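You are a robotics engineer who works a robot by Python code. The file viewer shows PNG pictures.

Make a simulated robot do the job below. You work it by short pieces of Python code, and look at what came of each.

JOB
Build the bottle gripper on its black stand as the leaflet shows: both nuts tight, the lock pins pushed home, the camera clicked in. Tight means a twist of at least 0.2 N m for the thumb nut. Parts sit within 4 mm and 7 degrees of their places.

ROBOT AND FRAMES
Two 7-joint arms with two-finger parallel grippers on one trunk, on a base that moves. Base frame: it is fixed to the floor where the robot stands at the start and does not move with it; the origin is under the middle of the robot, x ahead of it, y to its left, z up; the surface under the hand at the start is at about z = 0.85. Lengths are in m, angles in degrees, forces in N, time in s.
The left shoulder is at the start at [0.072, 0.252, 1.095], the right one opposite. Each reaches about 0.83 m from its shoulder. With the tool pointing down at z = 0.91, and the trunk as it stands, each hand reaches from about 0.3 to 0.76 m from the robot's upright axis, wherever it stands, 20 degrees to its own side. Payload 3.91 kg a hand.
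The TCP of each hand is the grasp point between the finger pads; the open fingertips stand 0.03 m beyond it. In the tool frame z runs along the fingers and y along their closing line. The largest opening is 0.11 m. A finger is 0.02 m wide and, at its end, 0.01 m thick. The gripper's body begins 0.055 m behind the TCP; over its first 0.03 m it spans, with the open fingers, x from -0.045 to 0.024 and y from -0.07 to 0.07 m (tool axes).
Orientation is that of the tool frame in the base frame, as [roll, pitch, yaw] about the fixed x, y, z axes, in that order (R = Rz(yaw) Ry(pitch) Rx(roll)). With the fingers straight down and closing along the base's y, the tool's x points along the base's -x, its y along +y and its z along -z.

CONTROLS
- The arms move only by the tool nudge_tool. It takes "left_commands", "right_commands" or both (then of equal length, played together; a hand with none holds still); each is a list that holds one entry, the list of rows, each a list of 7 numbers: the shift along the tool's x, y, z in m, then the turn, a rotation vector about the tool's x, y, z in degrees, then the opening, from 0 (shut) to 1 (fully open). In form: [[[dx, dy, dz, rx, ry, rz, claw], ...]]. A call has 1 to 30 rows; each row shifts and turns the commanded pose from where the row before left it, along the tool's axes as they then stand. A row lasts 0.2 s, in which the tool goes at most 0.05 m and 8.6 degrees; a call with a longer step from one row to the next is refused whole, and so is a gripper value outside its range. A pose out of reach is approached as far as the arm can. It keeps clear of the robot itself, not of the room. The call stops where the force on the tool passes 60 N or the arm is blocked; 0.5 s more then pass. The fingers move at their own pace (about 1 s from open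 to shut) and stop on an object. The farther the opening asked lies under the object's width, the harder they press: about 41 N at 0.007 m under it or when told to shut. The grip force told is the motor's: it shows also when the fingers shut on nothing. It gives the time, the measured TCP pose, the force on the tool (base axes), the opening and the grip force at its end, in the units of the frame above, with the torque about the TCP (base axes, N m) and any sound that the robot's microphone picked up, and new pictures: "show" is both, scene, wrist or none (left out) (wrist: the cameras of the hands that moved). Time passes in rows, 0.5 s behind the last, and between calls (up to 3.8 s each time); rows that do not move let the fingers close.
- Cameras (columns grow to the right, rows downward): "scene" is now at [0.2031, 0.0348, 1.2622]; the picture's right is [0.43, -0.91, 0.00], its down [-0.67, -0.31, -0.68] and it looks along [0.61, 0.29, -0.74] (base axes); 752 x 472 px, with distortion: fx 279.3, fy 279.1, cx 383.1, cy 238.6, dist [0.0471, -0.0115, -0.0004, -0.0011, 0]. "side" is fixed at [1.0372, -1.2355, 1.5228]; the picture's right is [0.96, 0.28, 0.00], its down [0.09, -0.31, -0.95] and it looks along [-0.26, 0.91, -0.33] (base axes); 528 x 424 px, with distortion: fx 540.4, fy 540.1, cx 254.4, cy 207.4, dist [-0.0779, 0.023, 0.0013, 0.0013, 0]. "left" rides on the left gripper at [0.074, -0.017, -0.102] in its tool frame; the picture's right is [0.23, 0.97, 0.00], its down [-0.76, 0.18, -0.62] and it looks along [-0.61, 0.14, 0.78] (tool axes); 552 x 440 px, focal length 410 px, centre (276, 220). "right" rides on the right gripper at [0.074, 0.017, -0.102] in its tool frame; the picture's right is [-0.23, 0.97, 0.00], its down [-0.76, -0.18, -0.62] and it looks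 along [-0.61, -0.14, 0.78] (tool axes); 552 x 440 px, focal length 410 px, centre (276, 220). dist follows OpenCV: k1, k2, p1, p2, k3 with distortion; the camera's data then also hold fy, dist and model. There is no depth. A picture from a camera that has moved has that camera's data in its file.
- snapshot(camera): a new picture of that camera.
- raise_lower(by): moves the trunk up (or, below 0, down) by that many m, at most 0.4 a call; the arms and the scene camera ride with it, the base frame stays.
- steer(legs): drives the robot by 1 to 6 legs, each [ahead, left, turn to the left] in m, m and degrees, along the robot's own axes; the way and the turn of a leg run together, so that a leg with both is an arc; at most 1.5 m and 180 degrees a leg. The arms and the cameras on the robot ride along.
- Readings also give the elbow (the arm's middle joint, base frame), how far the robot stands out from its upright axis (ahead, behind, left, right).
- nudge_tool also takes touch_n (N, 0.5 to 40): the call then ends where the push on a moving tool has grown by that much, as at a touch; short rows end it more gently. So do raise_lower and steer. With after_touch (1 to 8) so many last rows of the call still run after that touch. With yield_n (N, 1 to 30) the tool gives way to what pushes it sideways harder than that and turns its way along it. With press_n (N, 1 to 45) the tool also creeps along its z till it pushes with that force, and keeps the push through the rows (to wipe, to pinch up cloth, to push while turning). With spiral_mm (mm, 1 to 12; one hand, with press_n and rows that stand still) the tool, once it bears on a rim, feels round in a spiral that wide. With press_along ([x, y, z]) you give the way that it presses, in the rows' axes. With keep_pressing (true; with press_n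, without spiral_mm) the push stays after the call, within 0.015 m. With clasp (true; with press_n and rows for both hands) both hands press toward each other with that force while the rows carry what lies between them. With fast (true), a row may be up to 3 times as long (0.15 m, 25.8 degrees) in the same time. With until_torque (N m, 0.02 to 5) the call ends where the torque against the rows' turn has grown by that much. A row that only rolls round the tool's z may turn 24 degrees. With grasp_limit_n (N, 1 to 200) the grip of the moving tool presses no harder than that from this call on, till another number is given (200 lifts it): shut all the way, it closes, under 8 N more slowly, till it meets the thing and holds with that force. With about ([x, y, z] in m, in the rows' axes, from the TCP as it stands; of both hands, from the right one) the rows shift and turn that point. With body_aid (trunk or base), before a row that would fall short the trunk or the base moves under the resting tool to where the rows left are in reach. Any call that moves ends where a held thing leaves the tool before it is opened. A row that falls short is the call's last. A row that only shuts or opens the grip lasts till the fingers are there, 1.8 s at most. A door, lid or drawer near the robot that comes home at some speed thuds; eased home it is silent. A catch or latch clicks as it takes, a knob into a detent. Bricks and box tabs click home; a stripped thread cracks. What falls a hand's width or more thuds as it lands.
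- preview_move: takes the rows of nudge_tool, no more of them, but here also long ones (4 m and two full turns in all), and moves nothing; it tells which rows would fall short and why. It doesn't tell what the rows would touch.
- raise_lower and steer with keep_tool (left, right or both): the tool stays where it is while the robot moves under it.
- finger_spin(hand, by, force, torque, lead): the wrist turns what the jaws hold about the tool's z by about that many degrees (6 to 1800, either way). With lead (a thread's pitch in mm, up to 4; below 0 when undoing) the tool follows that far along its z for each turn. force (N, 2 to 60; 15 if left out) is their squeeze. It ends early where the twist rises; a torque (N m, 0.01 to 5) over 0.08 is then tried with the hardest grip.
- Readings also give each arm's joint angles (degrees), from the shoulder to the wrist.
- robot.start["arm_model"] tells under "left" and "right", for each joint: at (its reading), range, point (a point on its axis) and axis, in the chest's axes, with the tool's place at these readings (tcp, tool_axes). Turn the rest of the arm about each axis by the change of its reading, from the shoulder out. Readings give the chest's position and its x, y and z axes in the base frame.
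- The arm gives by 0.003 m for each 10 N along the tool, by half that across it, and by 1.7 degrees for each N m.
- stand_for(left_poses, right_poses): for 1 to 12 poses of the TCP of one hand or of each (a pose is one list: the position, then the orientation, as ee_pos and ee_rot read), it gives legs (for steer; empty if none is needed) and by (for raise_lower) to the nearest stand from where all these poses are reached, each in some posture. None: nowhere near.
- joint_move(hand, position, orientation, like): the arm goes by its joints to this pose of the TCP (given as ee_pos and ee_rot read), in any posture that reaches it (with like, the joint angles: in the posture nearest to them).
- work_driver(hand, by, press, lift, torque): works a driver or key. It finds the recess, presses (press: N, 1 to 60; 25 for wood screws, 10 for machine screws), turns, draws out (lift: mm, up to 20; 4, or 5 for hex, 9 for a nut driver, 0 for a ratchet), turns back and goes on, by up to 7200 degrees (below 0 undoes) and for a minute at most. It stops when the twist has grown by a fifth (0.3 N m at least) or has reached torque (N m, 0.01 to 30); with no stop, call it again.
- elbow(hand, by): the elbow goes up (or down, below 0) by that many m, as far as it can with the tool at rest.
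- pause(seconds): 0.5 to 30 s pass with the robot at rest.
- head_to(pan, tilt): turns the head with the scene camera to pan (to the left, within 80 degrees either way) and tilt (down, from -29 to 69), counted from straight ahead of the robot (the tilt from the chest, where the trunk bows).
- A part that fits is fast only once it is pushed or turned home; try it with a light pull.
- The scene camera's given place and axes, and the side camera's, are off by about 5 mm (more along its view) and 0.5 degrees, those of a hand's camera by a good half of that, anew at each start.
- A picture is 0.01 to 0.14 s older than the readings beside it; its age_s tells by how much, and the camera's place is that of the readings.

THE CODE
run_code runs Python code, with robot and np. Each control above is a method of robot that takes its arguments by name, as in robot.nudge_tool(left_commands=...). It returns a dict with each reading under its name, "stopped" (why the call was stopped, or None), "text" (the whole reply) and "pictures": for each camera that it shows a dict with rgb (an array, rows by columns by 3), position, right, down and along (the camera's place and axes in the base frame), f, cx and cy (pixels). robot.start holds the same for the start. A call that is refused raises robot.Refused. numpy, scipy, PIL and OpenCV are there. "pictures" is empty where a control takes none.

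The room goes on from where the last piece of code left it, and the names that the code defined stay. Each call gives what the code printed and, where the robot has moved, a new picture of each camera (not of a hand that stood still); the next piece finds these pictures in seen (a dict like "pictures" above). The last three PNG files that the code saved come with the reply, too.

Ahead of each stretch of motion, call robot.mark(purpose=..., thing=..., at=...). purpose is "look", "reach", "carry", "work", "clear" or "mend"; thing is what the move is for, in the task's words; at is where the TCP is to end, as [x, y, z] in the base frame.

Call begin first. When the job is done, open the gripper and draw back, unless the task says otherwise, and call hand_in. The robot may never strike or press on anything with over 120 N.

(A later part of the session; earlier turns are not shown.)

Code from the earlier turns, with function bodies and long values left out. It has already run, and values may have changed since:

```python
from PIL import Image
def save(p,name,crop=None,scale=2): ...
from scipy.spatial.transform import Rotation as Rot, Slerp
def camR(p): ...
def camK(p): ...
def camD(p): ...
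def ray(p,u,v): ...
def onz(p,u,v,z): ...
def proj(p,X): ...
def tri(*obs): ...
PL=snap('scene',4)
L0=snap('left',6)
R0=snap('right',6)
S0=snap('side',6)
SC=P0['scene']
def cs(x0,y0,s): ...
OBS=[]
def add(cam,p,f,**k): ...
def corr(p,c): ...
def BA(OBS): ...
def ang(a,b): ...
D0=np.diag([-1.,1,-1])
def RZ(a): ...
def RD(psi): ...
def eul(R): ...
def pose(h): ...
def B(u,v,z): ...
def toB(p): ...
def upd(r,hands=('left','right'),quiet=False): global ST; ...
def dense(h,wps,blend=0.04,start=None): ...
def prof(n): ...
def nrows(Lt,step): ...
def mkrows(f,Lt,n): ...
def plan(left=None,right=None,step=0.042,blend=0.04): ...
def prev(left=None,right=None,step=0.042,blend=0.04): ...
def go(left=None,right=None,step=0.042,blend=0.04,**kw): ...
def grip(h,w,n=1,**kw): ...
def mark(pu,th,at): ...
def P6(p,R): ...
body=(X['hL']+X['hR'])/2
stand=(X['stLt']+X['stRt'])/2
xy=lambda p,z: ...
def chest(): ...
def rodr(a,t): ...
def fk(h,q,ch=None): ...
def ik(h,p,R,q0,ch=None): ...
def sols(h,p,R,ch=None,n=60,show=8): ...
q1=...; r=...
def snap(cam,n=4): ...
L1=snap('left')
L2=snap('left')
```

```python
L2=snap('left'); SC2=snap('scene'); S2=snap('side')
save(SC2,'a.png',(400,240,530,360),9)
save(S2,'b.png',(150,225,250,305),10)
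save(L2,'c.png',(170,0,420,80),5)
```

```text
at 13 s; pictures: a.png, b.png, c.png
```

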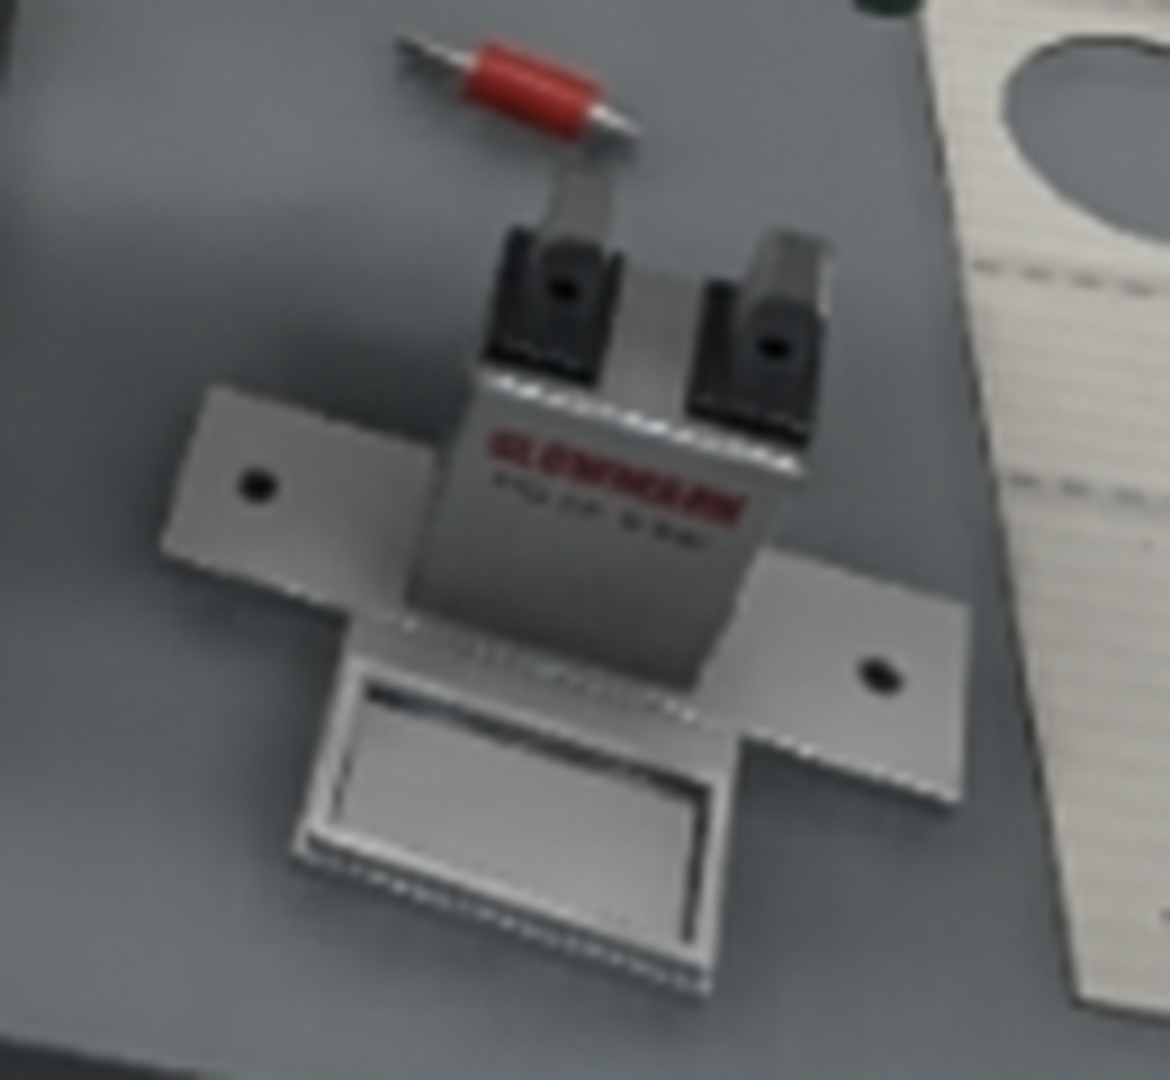

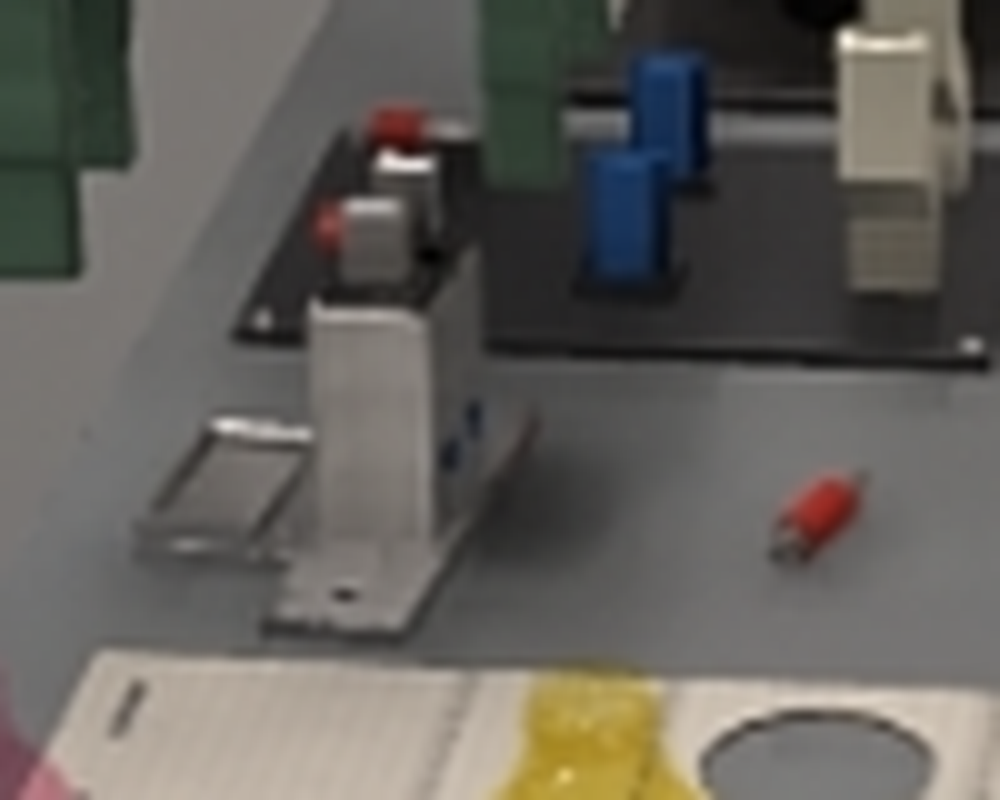

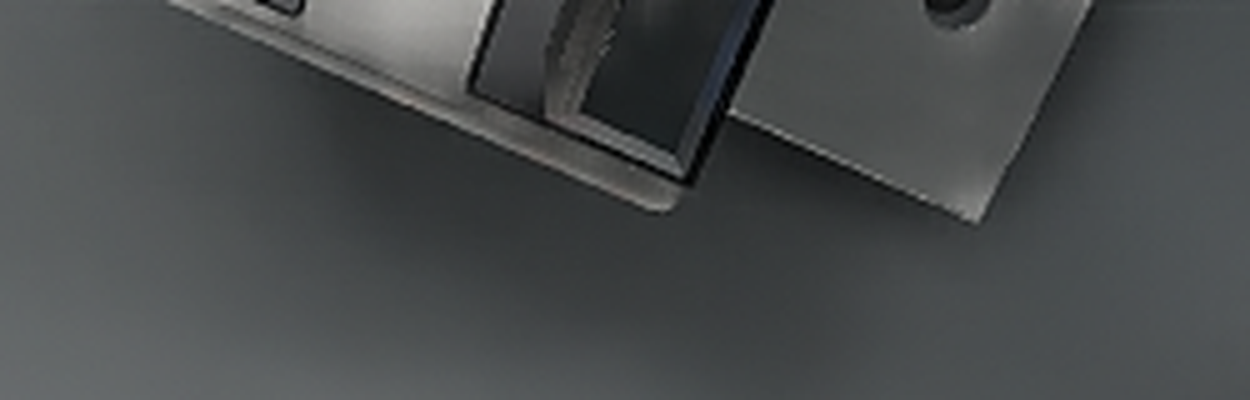

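```python
add('left',L1,cs(330,0,6),sFR=(452,229),sFL=(1319,483),sBR=(137,960),stRb=(433,770),stRt=(477,848),stLb=(1102,945),stLt=(1177,1013))
add('left',L1,cs(130,0,6),kBL=(1029,880),f1=(743,945),f2=(144,810),p1=(1050,270),p2=(438,100))
add('left',L2,cs(100,0,4),kBR=(1099,895))
add('scene',SC2,cs(400,240,9),h2L=(257,485),h2R=(880,676),f2BL=(214,386),f2FR=(955,797),f2BR=(971,606),t2R=(785,265))
add('side',S2,cs(150,225,10),h2R=(345,594),f2FR=(265,622),f2BR=(403,630),t2R=(374,205))
add('left',L2,cs(170,0,5),h2L=(958,0),f2BL=(978,224))
C,X,s=BA(OBS); print(C,np.sqrt(np.mean(s.fun**2)))
for n in X: print(n,X[n])
for p,w,pts in [(L2,0.0799,[cs(100,0,4)(*a) for a in [(228,383),(221,580),(1150,590),(1073,760)]])]:
    tp,tR=p['tool']
    for (sx,sy),uv in zip([(1,-1),(-1,-1),(1,1),(-1,1)],pts):
        Xw=tp+tR@np.array([sx*.01,sy*w/2,.03]); print(uv,proj(p,Xw),proj(corr(p,C['left']),Xw))
sc=corr(SC2,C['scene']); a=onz(sc,*cs(400,240,9)(257,485),.861); b=onz(sc,*cs(400,240,9)(880,676),.861); print(a,b,(a+b)/2,np.linalg.norm(a-b),np.degrees(np.arctan2(b[0]-a[0],a[1]-b[1])))
print(ang('h2L','h2R'),ang('stLt','stRt'))
```

```text
{'scene': array([-0.006 ,  0.0002,  0.0083, -0.0015,  0.008 , -0.0053]), 'side': array([-0.0022, -0.0022, -0.0131,  0.0007,  0.0004, -0.0005]), 'left': array([ 0.0007,  0.0019, -0.0004, -0.0031, -0.0013, -0.0078]), 'right': array([ 0.001 , -0.0015, -0.0011,  0.0022, -0.0003,  0.0002])} 1.27709627279718
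dow [0.5394 0.4212 0.9146]
f1 [0.5687 0.2442 0.9506]
f2 [0.5842 0.1678 0.9505]
f2BL [0.5072 0.0799 0.8589]
f2BR [ 0.5126 -0.061   0.8589]
f2FR [ 0.4747 -0.0619  0.8564]
flBL [0.5419 0.1101 0.8573]
flBR [ 0.5718 -0.0253  0.8615]
flFL [0.5037 0.1013 0.8556]
flFR [ 0.534  -0.0348  0.862 ]
h2L [0.4891 0.0657 0.8571]
h2R [ 0.4912 -0.0472  0.8598]
hL [0.5249 0.0916 0.8586]
hR [ 0.5493 -0.017   0.861 ]
kBL [0.5852 0.3    0.8604]
kBR [0.6156 0.1612 0.8568]
kFL [0.3764 0.2584 0.8607]
kFR [0.4044 0.1182 0.8604]
nutL [0.7251 0.6509 0.8615]
nutR [ 0.9282 -0.0008  0.862 ]
p1 [0.4865 0.2487 0.9031]
p2 [0.5021 0.1708 0.9029]
sBR [0.5745 0.3549 0.8619]
sFL [0.4255 0.4708 0.862 ]
sFR [0.4532 0.3304 0.8625]
stLb [0.4895 0.4675 0.9034]
stLt [0.4876 0.4656 0.9277]
stRb [0.5108 0.3582 0.9034]
stRt [0.5105 0.3584 0.9276]
t2R [ 0.4903 -0.0059  0.956 ]
tR [0.5426 0.0217 0.9545]
(157.0, 95.75) [162.4494 107.9668] [161.9594 100.3887]
(155.25, 145.0) [159.1155 158.4935] [158.4347 151.2413]
(387.5, 147.5) [384.0116 155.534 ] [382.8583 149.9598]
(368.25, 190.0) [364.3426 198.9263] [363.0204 193.5205]
[0.4861 0.064  0.861 ] [ 0.4898 -0.047   0.861 ] [0.488  0.0085 0.861 ] 0.11113380886511427 1.892319279602936
(np.float64(1.025391734553314), np.float64(0.1129489745118252)) (np.float64(12.050256100694416), np.float64(0.10960797721754995))
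at 13 s; pictures: none, as the robot has not moved
```

```python
body=np.array([0.489,0.009,0.86])
mark('reach','gripper body',xy(body,0.925))
go(left=[(xy(body,0.995),RD(1.5))],step=0.025)
L3=snap('left'); save(L3,'a.png',(100,0,450,260),4)
```

```text
t 14.0 stopped: None
   left joints allow a turn about the tool's z of : [250.0, -120.0]
  left [0.4895, 0.0094, 0.9956] [-179.9, 0.1, -178.4] F [-0.4, -0.1, 0.3] M [-0.01, -0.03, -0.01] w 0.0799 0.1 
     q [132.7, 13.9, -90.4, 91.4, 102.2, -92.1, 79.3] elb [0.3928, 0.302, 1.1659]
at 14 s; pictures: scene, left, side, a.png
```

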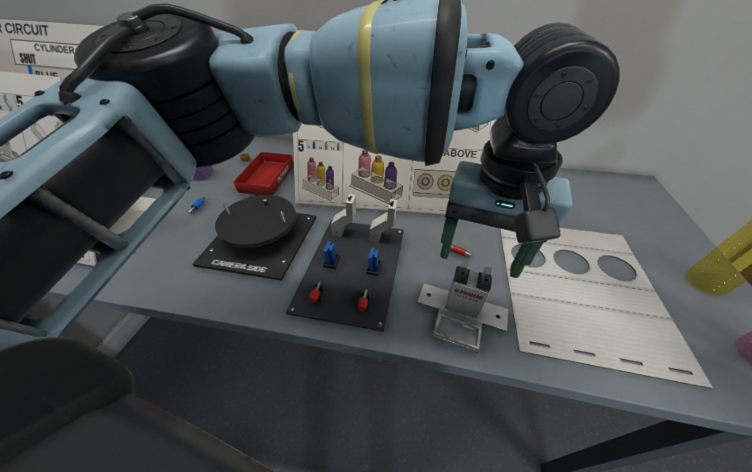

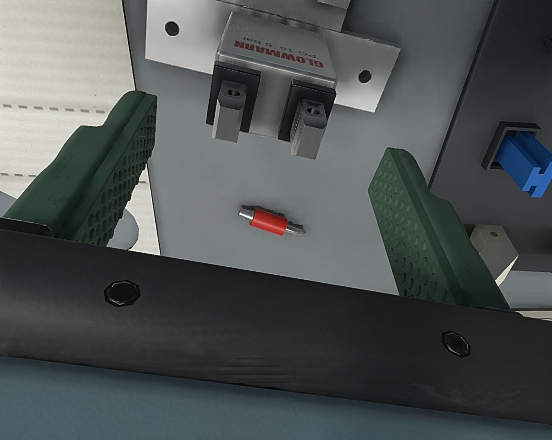

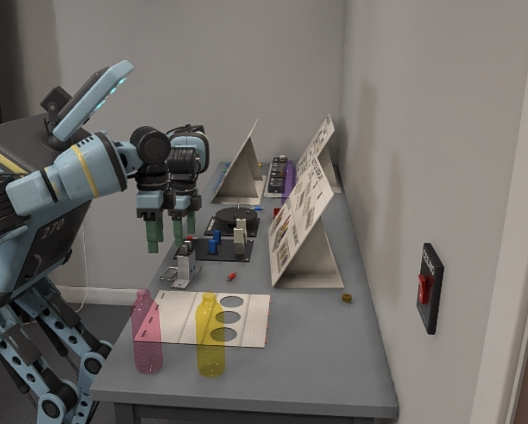

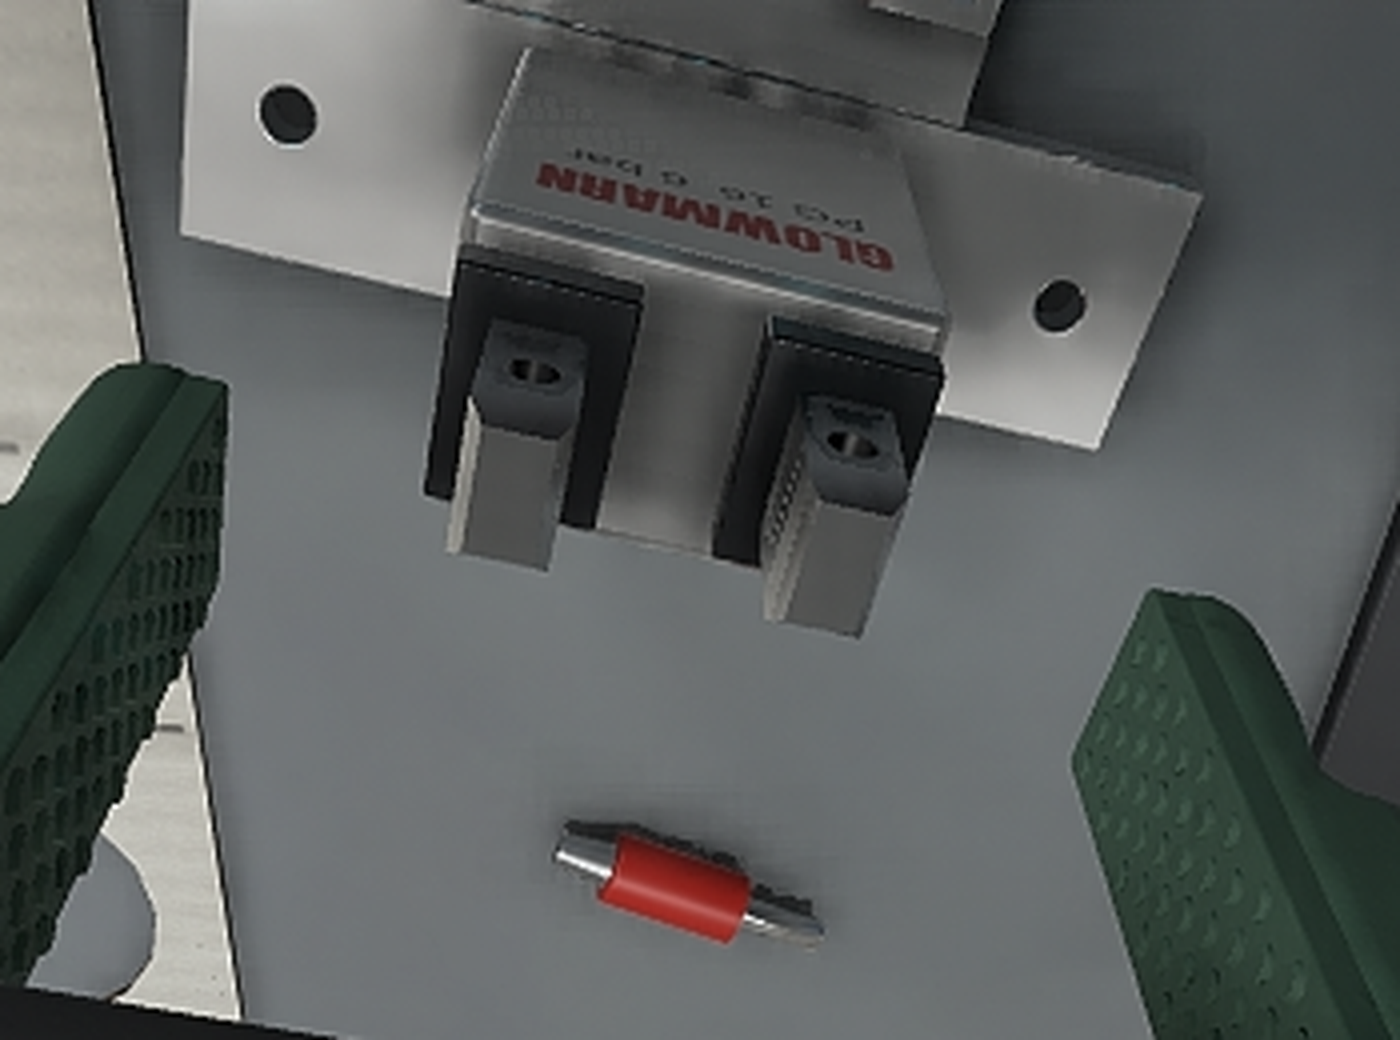

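```python
f=cs(100,0,4); lc=corr(L3,C['left'])
a=onz(lc,*f(1059,306),.860); b=onz(lc,*f(288,114),.860); body=(a+b)/2; yb=np.degrees(np.arctan2(b[0]-a[0],a[1]-b[1])); print(body,np.linalg.norm(a-b),yb)
print('tenons',onz(lc,*f(510,497),.955),onz(lc,*f(838,568),.955))
assert np.linalg.norm(body[:2]-[0.489,0.009])<0.005
mark('reach','gripper body',xy(body,0.928))
go(left=[(xy(body,0.928),RD(yb),0.07)],step=0.025)
L4=snap('left'); save(L4,'a.png',(60,0,460,300),3.5)
grip('left',0.0)
L5=snap('left'); save(L5,'b.png',(60,0,460,300),3.5)
```

```text
[0.4874 0.0062 0.86  ] 0.11137591050089027 1.6731333346079689
tenons [ 0.4889 -0.0089  0.955 ] [0.4878 0.0234 0.955 ]
t 15.4 stopped: None
   left joints allow a turn about the tool's z of : [250.0, -90.0]
  left [0.4867, 0.0073, 0.9274] [-179.9, 0.1, -178.3] F [0.1, 0.2, 0.0] M [-0.01, 0.01, -0.01] w 0.0692 0.1 
     q [127.3, 13.8, -95.1, 93.5, 96.7, -86.1, 80.9] elb [0.3991, 0.3025, 1.1359]
t 16.4 stopped: None
   left_mean force : [0.01, 0.37, 0.29]
   right_mean force : [0.45, -0.15, -0.04]
   left joints allow a turn about the tool's z of : [250.0, -90.0]
  left [0.4867, 0.0075, 0.9275] [-180.0, 0.1, -178.4] F [-0.2, 1.1, 1.7] M [0.18, 0.1, -0.01] w 0.0519 40.8 
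     q [127.3, 13.8, -95.1, 93.5, 96.7, -86.2, 80.8] elb [0.3991, 0.3025, 1.1359]
at 16 s; pictures: scene, left, side, a.png, b.png
```

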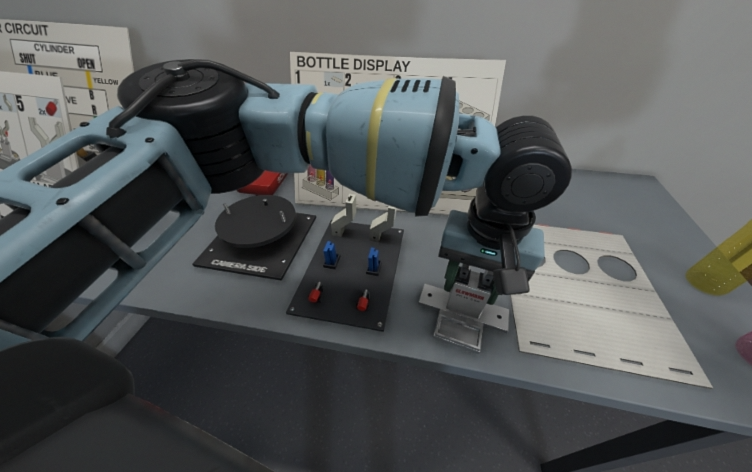

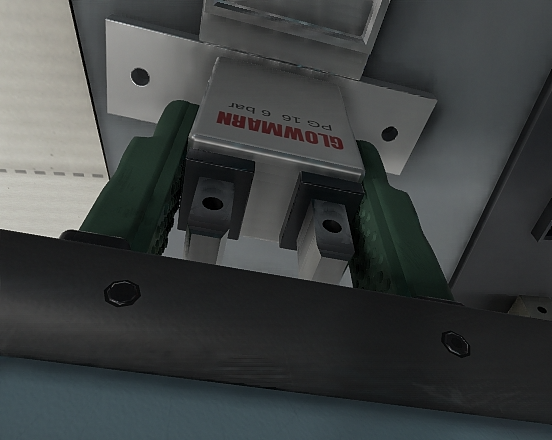

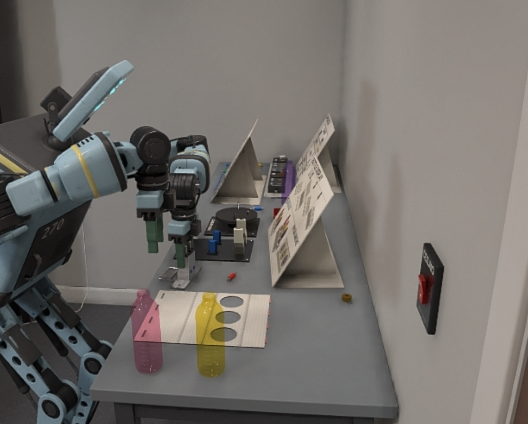

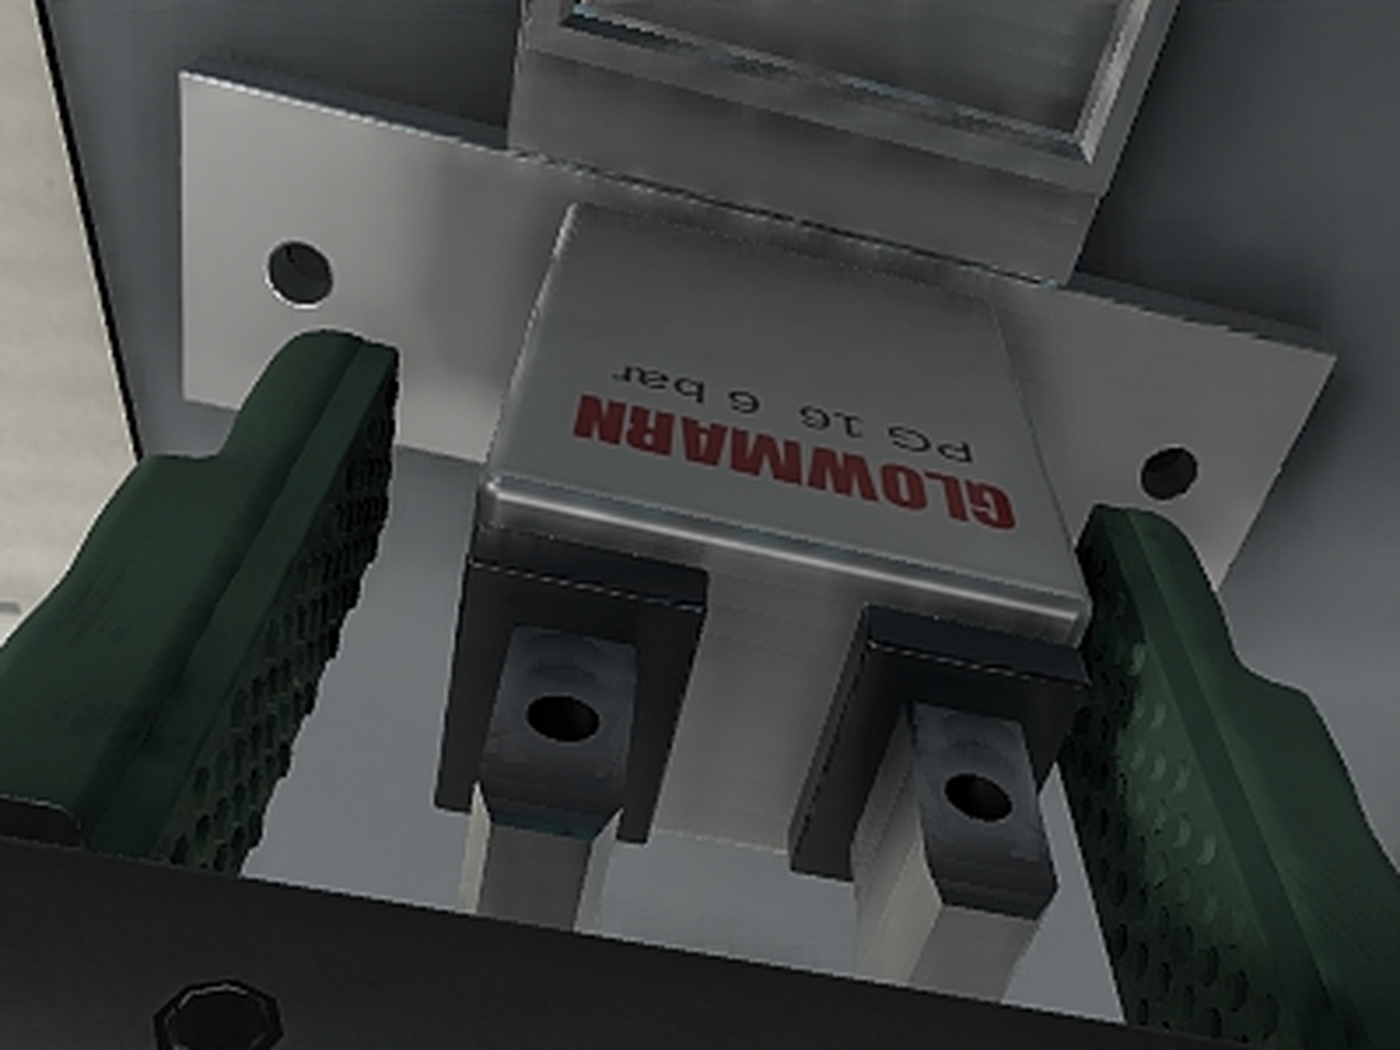

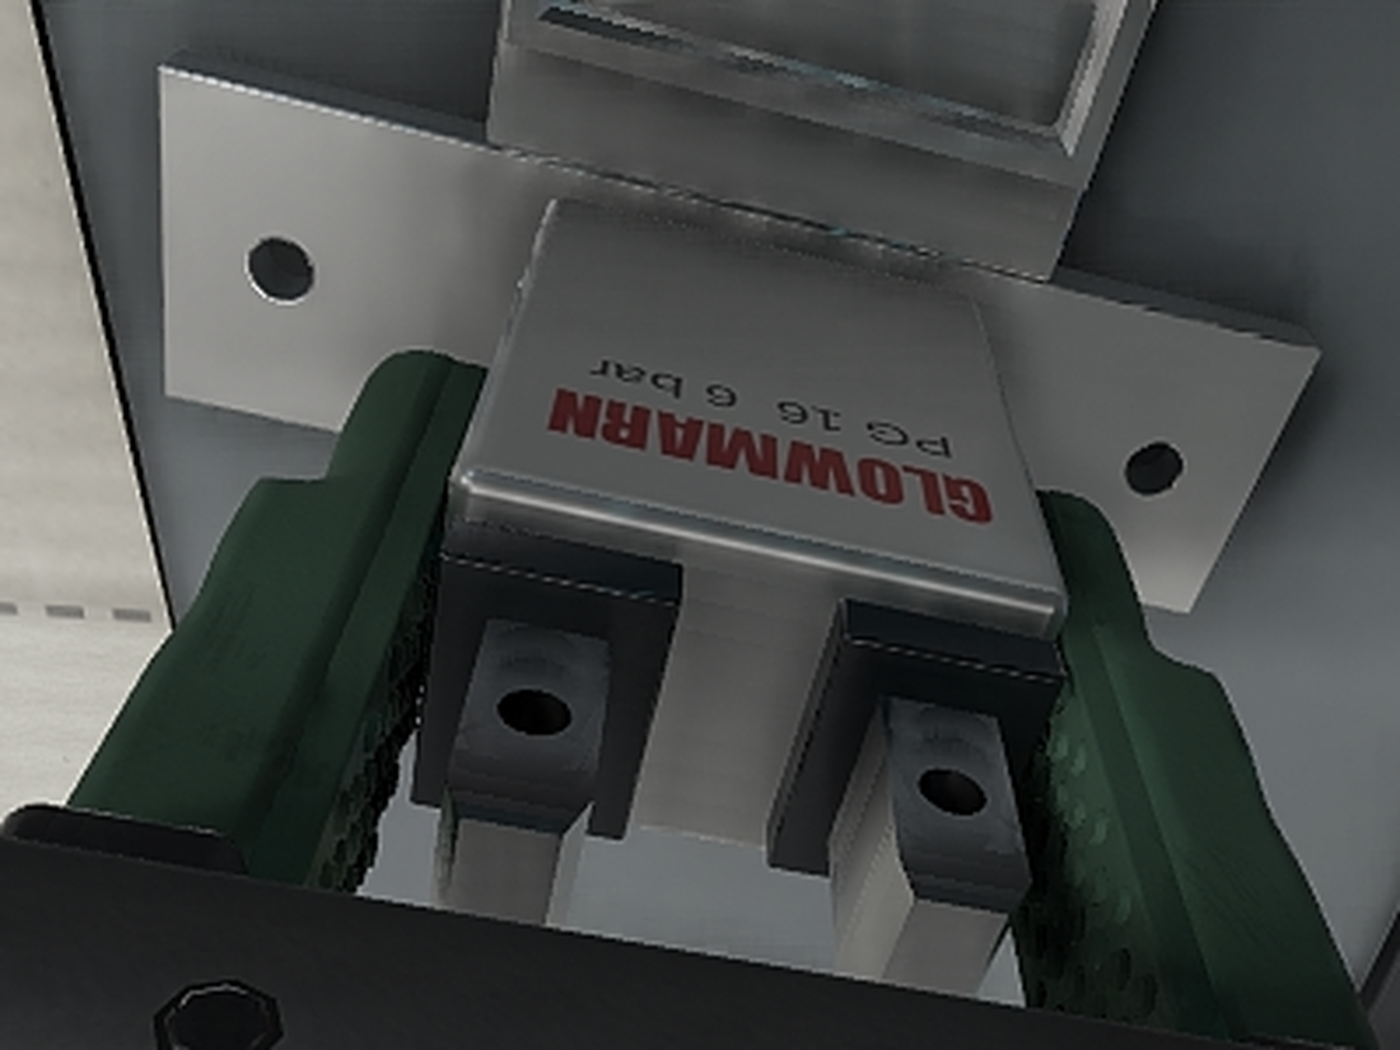

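```python
# general fit: named parameters with priors, features as functions of them
PAR={}; PRI={}; FO=[]; PICS={}
def par(n,v,s):
    v=np.atleast_1d(np.array(v,float)); PAR[n]=v.copy(); PRI[n]=(v.copy(),np.ones_like(v)*s)
for c,s_ in (('scene',[.005,.005,.008,.008,.008,.008]),('side',[.005,.005,.008,.008,.008,.008]),('left',[.003,.003,.004,.005,.005,.005]),('right',[.003,.003,.004,.005,.005,.005])): par('C'+c,np.zeros(6),np.array(s_))
def rv(w):
    t=np.linalg.norm(w); return np.eye(3) if t<1e-12 else rodr(w/t,t)
def rz(a): c,s=np.cos(np.radians(a)),np.sin(np.radians(a)); return np.array([[c,-s,0],[s,c,0],[0,0,1]])
def pic(name,p,cam):
    p['cam']=cam; p['name']=name; PICS[name]=p; p['_R']=camR(p)
    if cam!='side': par('N'+name,np.zeros(6),np.array([.0003]*3+[.0012]*3))
def campose(p,Q):
    c=Q['C'+p['cam']]; R=p['_R'] if '_R' in p else camR(p); o=p['position']+R@c[:3]; R=R@rv(c[3:])
    n=Q.get('N'+p.get('name',''))
    if n is not None:
        piv=p['tool'][0] if 'tool' in p else o; M=rv(n[3:]); o=piv+M@(o-piv)+n[:3]; R=M@R
    return o,R
def CP(p):
    o,R=campose(p,PAR); q={k:v for k,v in p.items() if k!='_R'}; q['position']=o; q['right'],q['down'],q['along']=R.T; return q
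def pj(p,o,R,Xw):
    c=(Xw-o)@R; x,y=c[0]/c[2],c[1]/c[2]
    if 'dist' in p:
        k1,k2,p1,p2,k3=p['dist']; r2=x*x+y*y; k=1+k1*r2+k2*r2*r2; x,y=x*k+2*p1*x*y+p2*(r2+2*x*x),y*k+p1*(r2+2*y*y)+2*p2*x*y
    return np.array([p['cx']+p['f']*x,p['cy']+p.get('fy',p['f'])*y])
def ob(pn,fn,uv,s=0.4,label=''): FO.append((pn,fn,np.array(uv,float),s,label))
class Spy(dict):
    def __getitem__(s,k): s.used.add(k); return dict.__getitem__(s,k)
    def get(s,k,d=None):
        if k in s: return s[k]
        return d
def fit(iters=8,show=1.3):
    names=list(PAR); off=dict(zip(names,np.r_[0,np.cumsum([len(PAR[n]) for n in names])])); N=sum(len(PAR[n]) for n in names)
    ev=lambda o,Q:(pj(PICS[o[0]],*campose(PICS[o[0]],Q),o[1](Q))-o[2])/o[3] if o[0] else np.atleast_1d(o[1](Q))/o[3]
    used=[]
    for o in FO: Q=Spy(PAR); Q.used=set(); ev(o,Q); used.append(Q.used)
    for it in range(iters):
        w=np.concatenate([1/PRI[n][1]**2 for n in names]); Hh=np.diag(w); g=w*np.concatenate([PAR[n]-PRI[n][0] for n in names]); rs=[]
        for o,us in zip(FO,used):
            r0=ev(o,PAR); rs.append(r0); idx=[];J=[]
            for n in us:
                for i in range(len(PAR[n])):
                    PAR[n][i]+=1e-6; J.append((ev(o,PAR)-r0)/1e-6); PAR[n][i]-=1e-6; idx.append(off[n]+i)
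            J=np.array(J); ww=1/np.sqrt(1+(r0@r0)/4); Hh[np.ix_(idx,idx)]+=ww*J@J.T; g[idx]+=ww*J@r0
        d=-np.linalg.solve(Hh,g)
        for n in names: PAR[n]+=d[off[n]:off[n]+len(PAR[n])]
    global SD; sdv=np.sqrt(np.diag(np.linalg.inv(Hh))); SD={n:sdv[off[n]:off[n]+len(PAR[n])] for n in names}
    print('rms',np.sqrt(np.mean(np.concatenate(rs)**2)).round(2),'bad:',[(o[0],o[4],(r_*o[3]).round(4 if not o[0] else 1).tolist()) for o,r_ in zip(FO,rs) if np.linalg.norm(r_)>3.2])
def pp(*ns):
    for n in ns: print(' ',n,PAR[n],'+-',SD[n])
def free(pn,f,s=0.4,**k):
    for n,xy_ in k.items():
        if n not in PAR: par(n,X[n] if n in X else onz(PICS[pn],*f(*xy_),0.88),0.2)
        ob(pn,lambda Q,n=n:Q[n],f(*xy_),s,n)
L0['tool']=(np.array([0.3568,0.244,1.1574]),Rot.from_euler('xyz',[180,-0.1,180],degrees=True).as_matrix())
R0['tool']=(np.array([0.4303,-0.0523,1.1249]),Rot.from_euler('xyz',[180,0.1,180],degrees=True).as_matrix())
for n,p,c in [('SC',SC,'scene'),('PL',PL,'scene'),('SC2',SC2,'scene'),('S0',S0,'side'),('S2',S2,'side'),('L0',L0,'left'),('L1',L1,'left'),('L2',L2,'left'),('L3',L3,'left'),('L4',L4,'left'),('L5',L5,'left'),('R0',R0,'right')]: pic(n,p,c)
# body model: hy,fx,fy,ft,tx,ty,hz,tz,ttx,tty,jx,jw,jz
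par('BM',[.055,.019,.07,.005,.01,.016,.09,.1,.008,.004,.015,.011,.08],np.array([.003,.003,.003,.0003,.003,.003,.01,.01,.003,.003,.003,.003,.01]))
def bpt(n,Q):
    hy,fx,fy,ft,tx,ty,hz,tz,ttx,tty,jx,jw,jz=Q['BM']; s={'L':1,'R':-1,'F':-1,'B':1}
    if n[0]=='h': return np.array([0,s[n[1]]*hy,ft])
    if n[0]=='f': return np.array([s[n[1]]*fx,s[n[2]]*fy,ft])
    if n[0]=='o': return np.array([-tx,s[n[1]]*ty,hz])
    if n[0]=='t': return np.array([0,s[n[1]]*ty,tz]) if len(n)==2 else np.array([s[n[2]]*ttx,s[n[1]]*ty+s[n[3]]*tty,tz])
    if n[0]=='j': return np.array([s[n[2]]*jx,s[n[1]]*ty+s[n[3]]*jw,jz])
par('tab',.855,.005); par('b0',[.537,.036,12],np.array([.02,.02,5])); par('b1',[.488,.007,1.6],np.array([.02,.02,5])); par('b2',[.488,.007,1.6],np.array([.02,.02,5]))
def ontab(b): return lambda n:(lambda Q:np.array([Q[b][0],Q[b][1],Q['tab'][0]])+rz(Q[b][2])@bpt(n,Q))
def obs(pn,f,mk,s=0.4,**k):
    for n,xy_ in k.items(): ob(pn,mk(n),f(*xy_),s,n)
ren={'hL':('b0','hL'),'hR':('b0','hR'),'flFR':('b0','fFR'),'flBR':('b0','fBR'),'flFL':('b0','fFL'),'flBL':('b0','fBL'),'tR':('b0','tR'),'h2L':('b1','hL'),'h2R':('b1','hR'),'f2BL':('b1','fBL'),'f2FR':('b1','fFR'),'f2BR':('b1','fBR'),'t2R':('b1','tR')}
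for n,c,p,u,v in OBS:
    if n=='tL': continue
    if n in ren: ob(p['name'],ontab(ren[n][0])(ren[n][1]),(u,v),0.5,n)
    else: free(p['name'],lambda a,b:(a,b),0.5,**{n:(u,v)})
obs('L3',cs(100,0,4),ontab('b1'),hR=(288,114),hL=(1059,306),fBR=(181,233),fFL=(1202,195),fBL=(1099,449),oR=(534,372),oL=(852,444),tRFR=(482,427),tRFL=(562,441),tRBR=(462,554),tRBL=(547,571),tLFR=(817,498),tLFL=(897,515),tLBR=(777,622),tLBL=(861,637),jRFR=(457,262),jRFL=(641,301),jRBR=(424,494),jRBL=(595,528),jLFR=(771,335),jLFL=(944,377))
obs('L4',cs(60,0,3.5),ontab('b1'),hR=(300,272),hL=(1169,474),fFR=(180,73),fBR=(184,397),fFL=(1336,358),oR=(562,718),oL=(978,797),tRFR=(490,823),tRFL=(591,840),tLFR=(941,904),tLFL=(1039,921),jRFR=(471,563),jRFL=(706,609),jRBR=(434,806),jRBL=(645,843),jLFR=(869,643),jLFL=(1088,685))
obs('L5',cs(60,0,3.5),ontab('b2'),hR=(281,268),hL=(1154,468),fFR=(160,68),fBR=(166,394),fFL=(1321,352),fBL=(1188,612),oR=(533,712),oL=(952,791),tRFR=(458,816),tRFL=(560,834),tLFR=(914,898),tLFL=(1011,914),jRFR=(444,557),jRFL=(680,603),jRBL=(623,838),jLFR=(846,637),jLFL=(1065,679))
ob(None,lambda Q:(np.r_[Q['b2'][:2],.915]-L5['tool'][0]-Q['NL5'][:3])@L5['tool'][1][:,1],[0],0.0002,'centred')
par('TIP',[.01,.001,.03],np.array([.001,.002,.001]))
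def tips(pn,f,w,s=0.6,**k):
    for n,xy_ in k.items():
        sx={'n':1,'f':-1}[n[0]]; sy={'p':1,'m':-1}[n[1]]; tp,tR=PICS[pn]['tool']
        ob(pn,lambda Q,sx=sx,sy=sy,tp=tp,tR=tR:tp+Q['N'+pn][:3]+rv(Q['N'+pn][3:])@tR@np.array([sx*Q['TIP'][0],sy*(w/2+Q['TIP'][1]),Q['TIP'][2]]),f(*xy_),s,'tip'+n)
tips('L4',cs(60,0,3.5),.0692,nm=(399,350),np=(1098,505)); tips('L3',cs(100,0,4),.0799,nm=(228,383),np=(1150,590),fm=(221,580),fp=(1073,760)); tips('L0',cs(300,70,5),.1099,np=(628,432),fp=(520,635)); tips('R0',cs(305,10,6),.1099,np=(738,556))
fit(); pp('Cleft','Cright','Cscene','Cside','BM','tab','b1','b2','TIP','stLt','stRt','stLb','stRb','NL3','NL4','NL5')
```

```text
rms 1.47 bad: [('S0', 'hR', [1.6, 0.4]), ('S0', 'flFR', [1.8, 0.8]), ('S0', 'tR', [0.7, -1.7]), ('S2', 'h2R', [-2.2, 0.6]), ('S2', 'f2FR', [-2.9, -0.7]), ('S2', 'f2BR', [-3.0, 0.1]), ('L2', 'h2L', [-1.1, -3.1]), ('L2', 'f2BL', [-2.4, -1.4]), ('L3', 'tRBL', [-2.9, -0.6]), ('L3', 'tLBR', [1.6, -0.1]), ('L3', 'tLBL', [-1.7, -0.1]), ('L4', 'tRFL', [1.2, 0.4]), ('L5', 'tRFL', [1.5, 0.4]), (None, 'centred', [-0.0013]), ('L4', 'tipnm', [4.5, 0.8]), ('L4', 'tipnp', [4.4, 1.2]), ('L3', 'tipfm', [-2.7, -0.0])]
  Cleft [ 0.0011  0.0036  0.006   0.0038  0.0036 -0.0064] +- [0.0002 0.0006 0.0012 0.0019 0.0013 0.0014]
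  Cright [ 0.0043  0.0022 -0.0016  0.0135 -0.0084 -0.0047] +- [0.0006 0.0008 0.0017 0.0027 0.0027 0.0036]
  Cscene [-0.0055  0.0001  0.0102 -0.0051  0.0058 -0.002 ] +- [0.0014 0.0018 0.0013 0.0034 0.0027 0.0018]
  Cside [-0.0024  0.0007 -0.0231 -0.0004  0.0026  0.005 ] +- [0.0041 0.0039 0.0053 0.0024 0.0024 0.0041]
  BM [0.0565 0.0196 0.0703 0.005  0.008  0.016  0.0935 0.1048 0.0067 0.0036 0.0126 0.0093 0.0821] +- [0.0002 0.0001 0.0002 0.0003 0.0002 0.0001 0.0005 0.0005 0.0001 0.     0.0001 0.     0.0005]
  tab [0.8487] +- [0.0014]
  b1 [0.4914 0.0093 1.7435] +- [0.0006 0.0003 0.1196]
  b2 [0.4905 0.0063 1.6834] +- [0.0007 0.0004 0.1352]
  TIP [0.0092 0.0003 0.0299] +- [0.0001 0.0004 0.0009]
  stLt [0.4898 0.4697 0.9219] +- [0.001  0.0018 0.0022]
  stRt [0.5127 0.3615 0.9222] +- [0.001  0.0009 0.0018]
  stLb [0.4914 0.4716 0.8975] +- [0.0011 0.0017 0.0023]
  stRb [0.5128 0.3612 0.8981] +- [0.0011 0.001  0.0021]
  NL3 [ 0.0002  0.0001  0.0005  0.0017 -0.0001 -0.0007] +- [0.0002 0.0002 0.0002 0.0009 0.001  0.001 ]
  NL4 [ 0.0007  0.0012 -0.      0.0011 -0.0009  0.0009] +- [0.0002 0.0002 0.0002 0.0009 0.001  0.001 ]
  NL5 [-0.      0.     -0.0001  0.0011 -0.0007  0.0001] +- [0.0003 0.0003 0.0002 0.0008 0.001  0.0012]
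at 16 s; pictures: none, as the robot has not moved
```

```python
R1=snap('right')
def intool(p,u,v,z,c=None):
    o,d=ray(p if c is None else c,u,v); tp,tR=p['tool']; o=tR.T@(o-tp); d=tR.T@d; return o+d*(z-o[2])/d[2]
for p,w,f,pts in [(L3,.0799,cs(100,0,4),[(228,383),(1150,590)]),(L4,.0692,cs(60,0,3.5),[(399,350),(1098,505)]),(L0,.1099,cs(300,70,5),[(628,432)])]:
    print(w,[intool(p,*f(*a),.03) for a in pts], p['tool'][1].T@(p['position']-p['tool'][0]))
def tiles(items,name,half=16,scale=10,cols=4):
    T=[]
    for p,u,v in items:
        im=Image.fromarray(p['rgb']).crop((int(u)-half,int(v)-half,int(u)+half,int(v)+half)).resize((2*half*scale,)*2,Image.BICUBIC)
        a=np.array(im).astype(float); a=(255*(a/max(a.max(),1))**0.7).astype(np.uint8); a=np.ascontiguousarray(a); a[0]=255;a[:,0]=255; T.append(a)
    while len(T)%cols: T.append(T[0]*0)
    Image.fromarray(np.vstack([np.hstack(T[i:i+cols]) for i in range(0,len(T),cols)])).save(name)
TI=[(L1,110,86),(L3,157,96),(L4,174,100),(R0,122,170),(L1,426,156),(L3,387,147),(L4,374,144),(R0,428,102),(R1,197,153),(R1,340,122),(L0,110,86),(L2,157,96)]
tiles(TI,'a.png')
```

```text
0.0799 [array([ 0.0138, -0.043 ,  0.03  ]), array([0.0133, 0.0389, 0.03  ])] [ 0.0742 -0.0164 -0.102 ]
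0.0692 [array([ 0.0137, -0.0395,  0.03  ]), array([0.0133, 0.0316, 0.03  ])] [ 0.0738 -0.0184 -0.1024]
0.1099 [array([0.0128, 0.0544, 0.03  ])] [ 0.0742 -0.0162 -0.1022]
at 16 s; pictures: a.png
```

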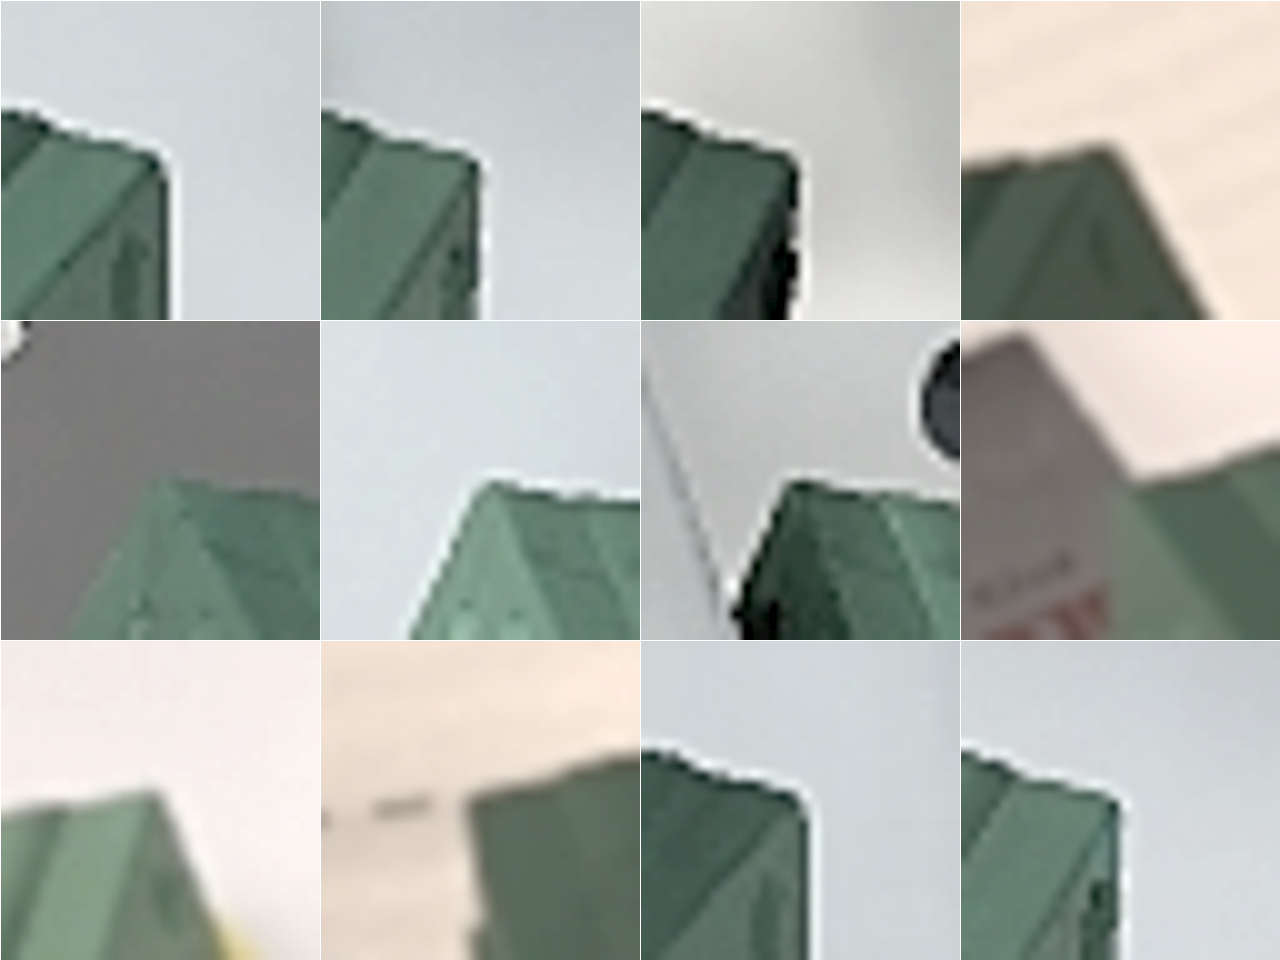

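```python
QS={'L0':[17.0,134.9,45.7,118.3,139.8,-88.2,51.3],'L1':[141.6,42.1,-79.9,97.6,110.2,-111.4,73.2],'L2':[132.4,14.7,-91.1,82.3,101.6,-93.8,80.3],'L3':[132.7,13.9,-90.4,91.4,102.2,-92.1,79.3],'L4':[127.3,13.8,-95.1,93.5,96.7,-86.1,80.9],'L5':[127.3,13.8,-95.1,93.5,96.7,-86.2,80.8]}
Ms=[PICS[n]['tool'][1].T@PICS[n]['_R'] for n in QS]; ML=Rot.from_matrix(np.array(Ms)).mean().as_matrix(); print(ML.T)
for n in QS:
    p=PICS[n]; Rt=p['_R']@ML.T; a,b,_,_=fk('left',QS[n])
    print(n,'read',p['tool'][0],eul(p['tool'][1]@D0).round(2),'cam',p['position']-Rt@[.074,-.017,-.102],eul(Rt@D0).round(2),'fk',a,eul(b@D0).round(2))
for i in range(3):
    p=robot.snapshot(camera='left')['pictures']['left']; print(p['position'],p['along'])
print(seen['left']['position'] if 'left' in seen else seen.keys())
```

```text
[[ 0.2271  0.9739  0.0002]
 [-0.762   0.1778 -0.6227]
 [-0.6065  0.1413  0.7825]]
L0 read [0.3568 0.244  1.1574] [ 0.   0.1 -0. ] cam [0.3568 0.2448 1.1577] [ 0.05 -0.01 -0.05] fk [0.3555 0.244  1.1573] [ 0.01 -0.11 -0.05]
L1 read [0.4801 0.2203 1.1299] [ 0.  -0.1 12.4] cam [0.4797 0.2209 1.1313] [ 0.02 -0.08 12.4 ] fk [0.4796 0.2203 1.1295] [-0.01 -0.12 12.41]
L2 read [0.536  0.035  0.9999] [ 0.2  0.1 12.3] cam [0.5357 0.0365 0.9998] [ 0.29  0.1  12.41] fk [0.5352 0.0352 0.9997] [ 0.2   0.1  12.45]
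L3 read [0.4895 0.0094 0.9956] [-0.1 -0.1  1.6] cam [0.4895 0.0099 0.9957] [-0.17 -0.22  1.65] fk [0.4877 0.0085 0.9955] [-0.19 -0.15  1.6 ]
L4 read [0.4867 0.0073 0.9274] [-0.1 -0.1  1.7] cam [0.4868 0.0058 0.9276] [-0.13  0.01  1.63] fk [0.4863 0.006  0.9269] [-0.11 -0.12  1.73]
L5 read [0.4867 0.0075 0.9275] [-0.  -0.1  1.6] cam [0.4867 0.006  0.9277] [-0.05 -0.01  1.56] fk [0.4862 0.0063 0.9269] [-0.01 -0.1   1.63]
[ 0.4132 -0.0129  1.0297] [ 0.6025  0.157  -0.7826]
[ 0.4132 -0.0129  1.0297] [ 0.6025  0.157  -0.7826]
[ 0.4132 -0.0129  1.0297] [ 0.6025  0.157  -0.7826]
[ 0.4132 -0.0129  1.0297]
at 16 s; pictures: none, as the robot has not moved
```

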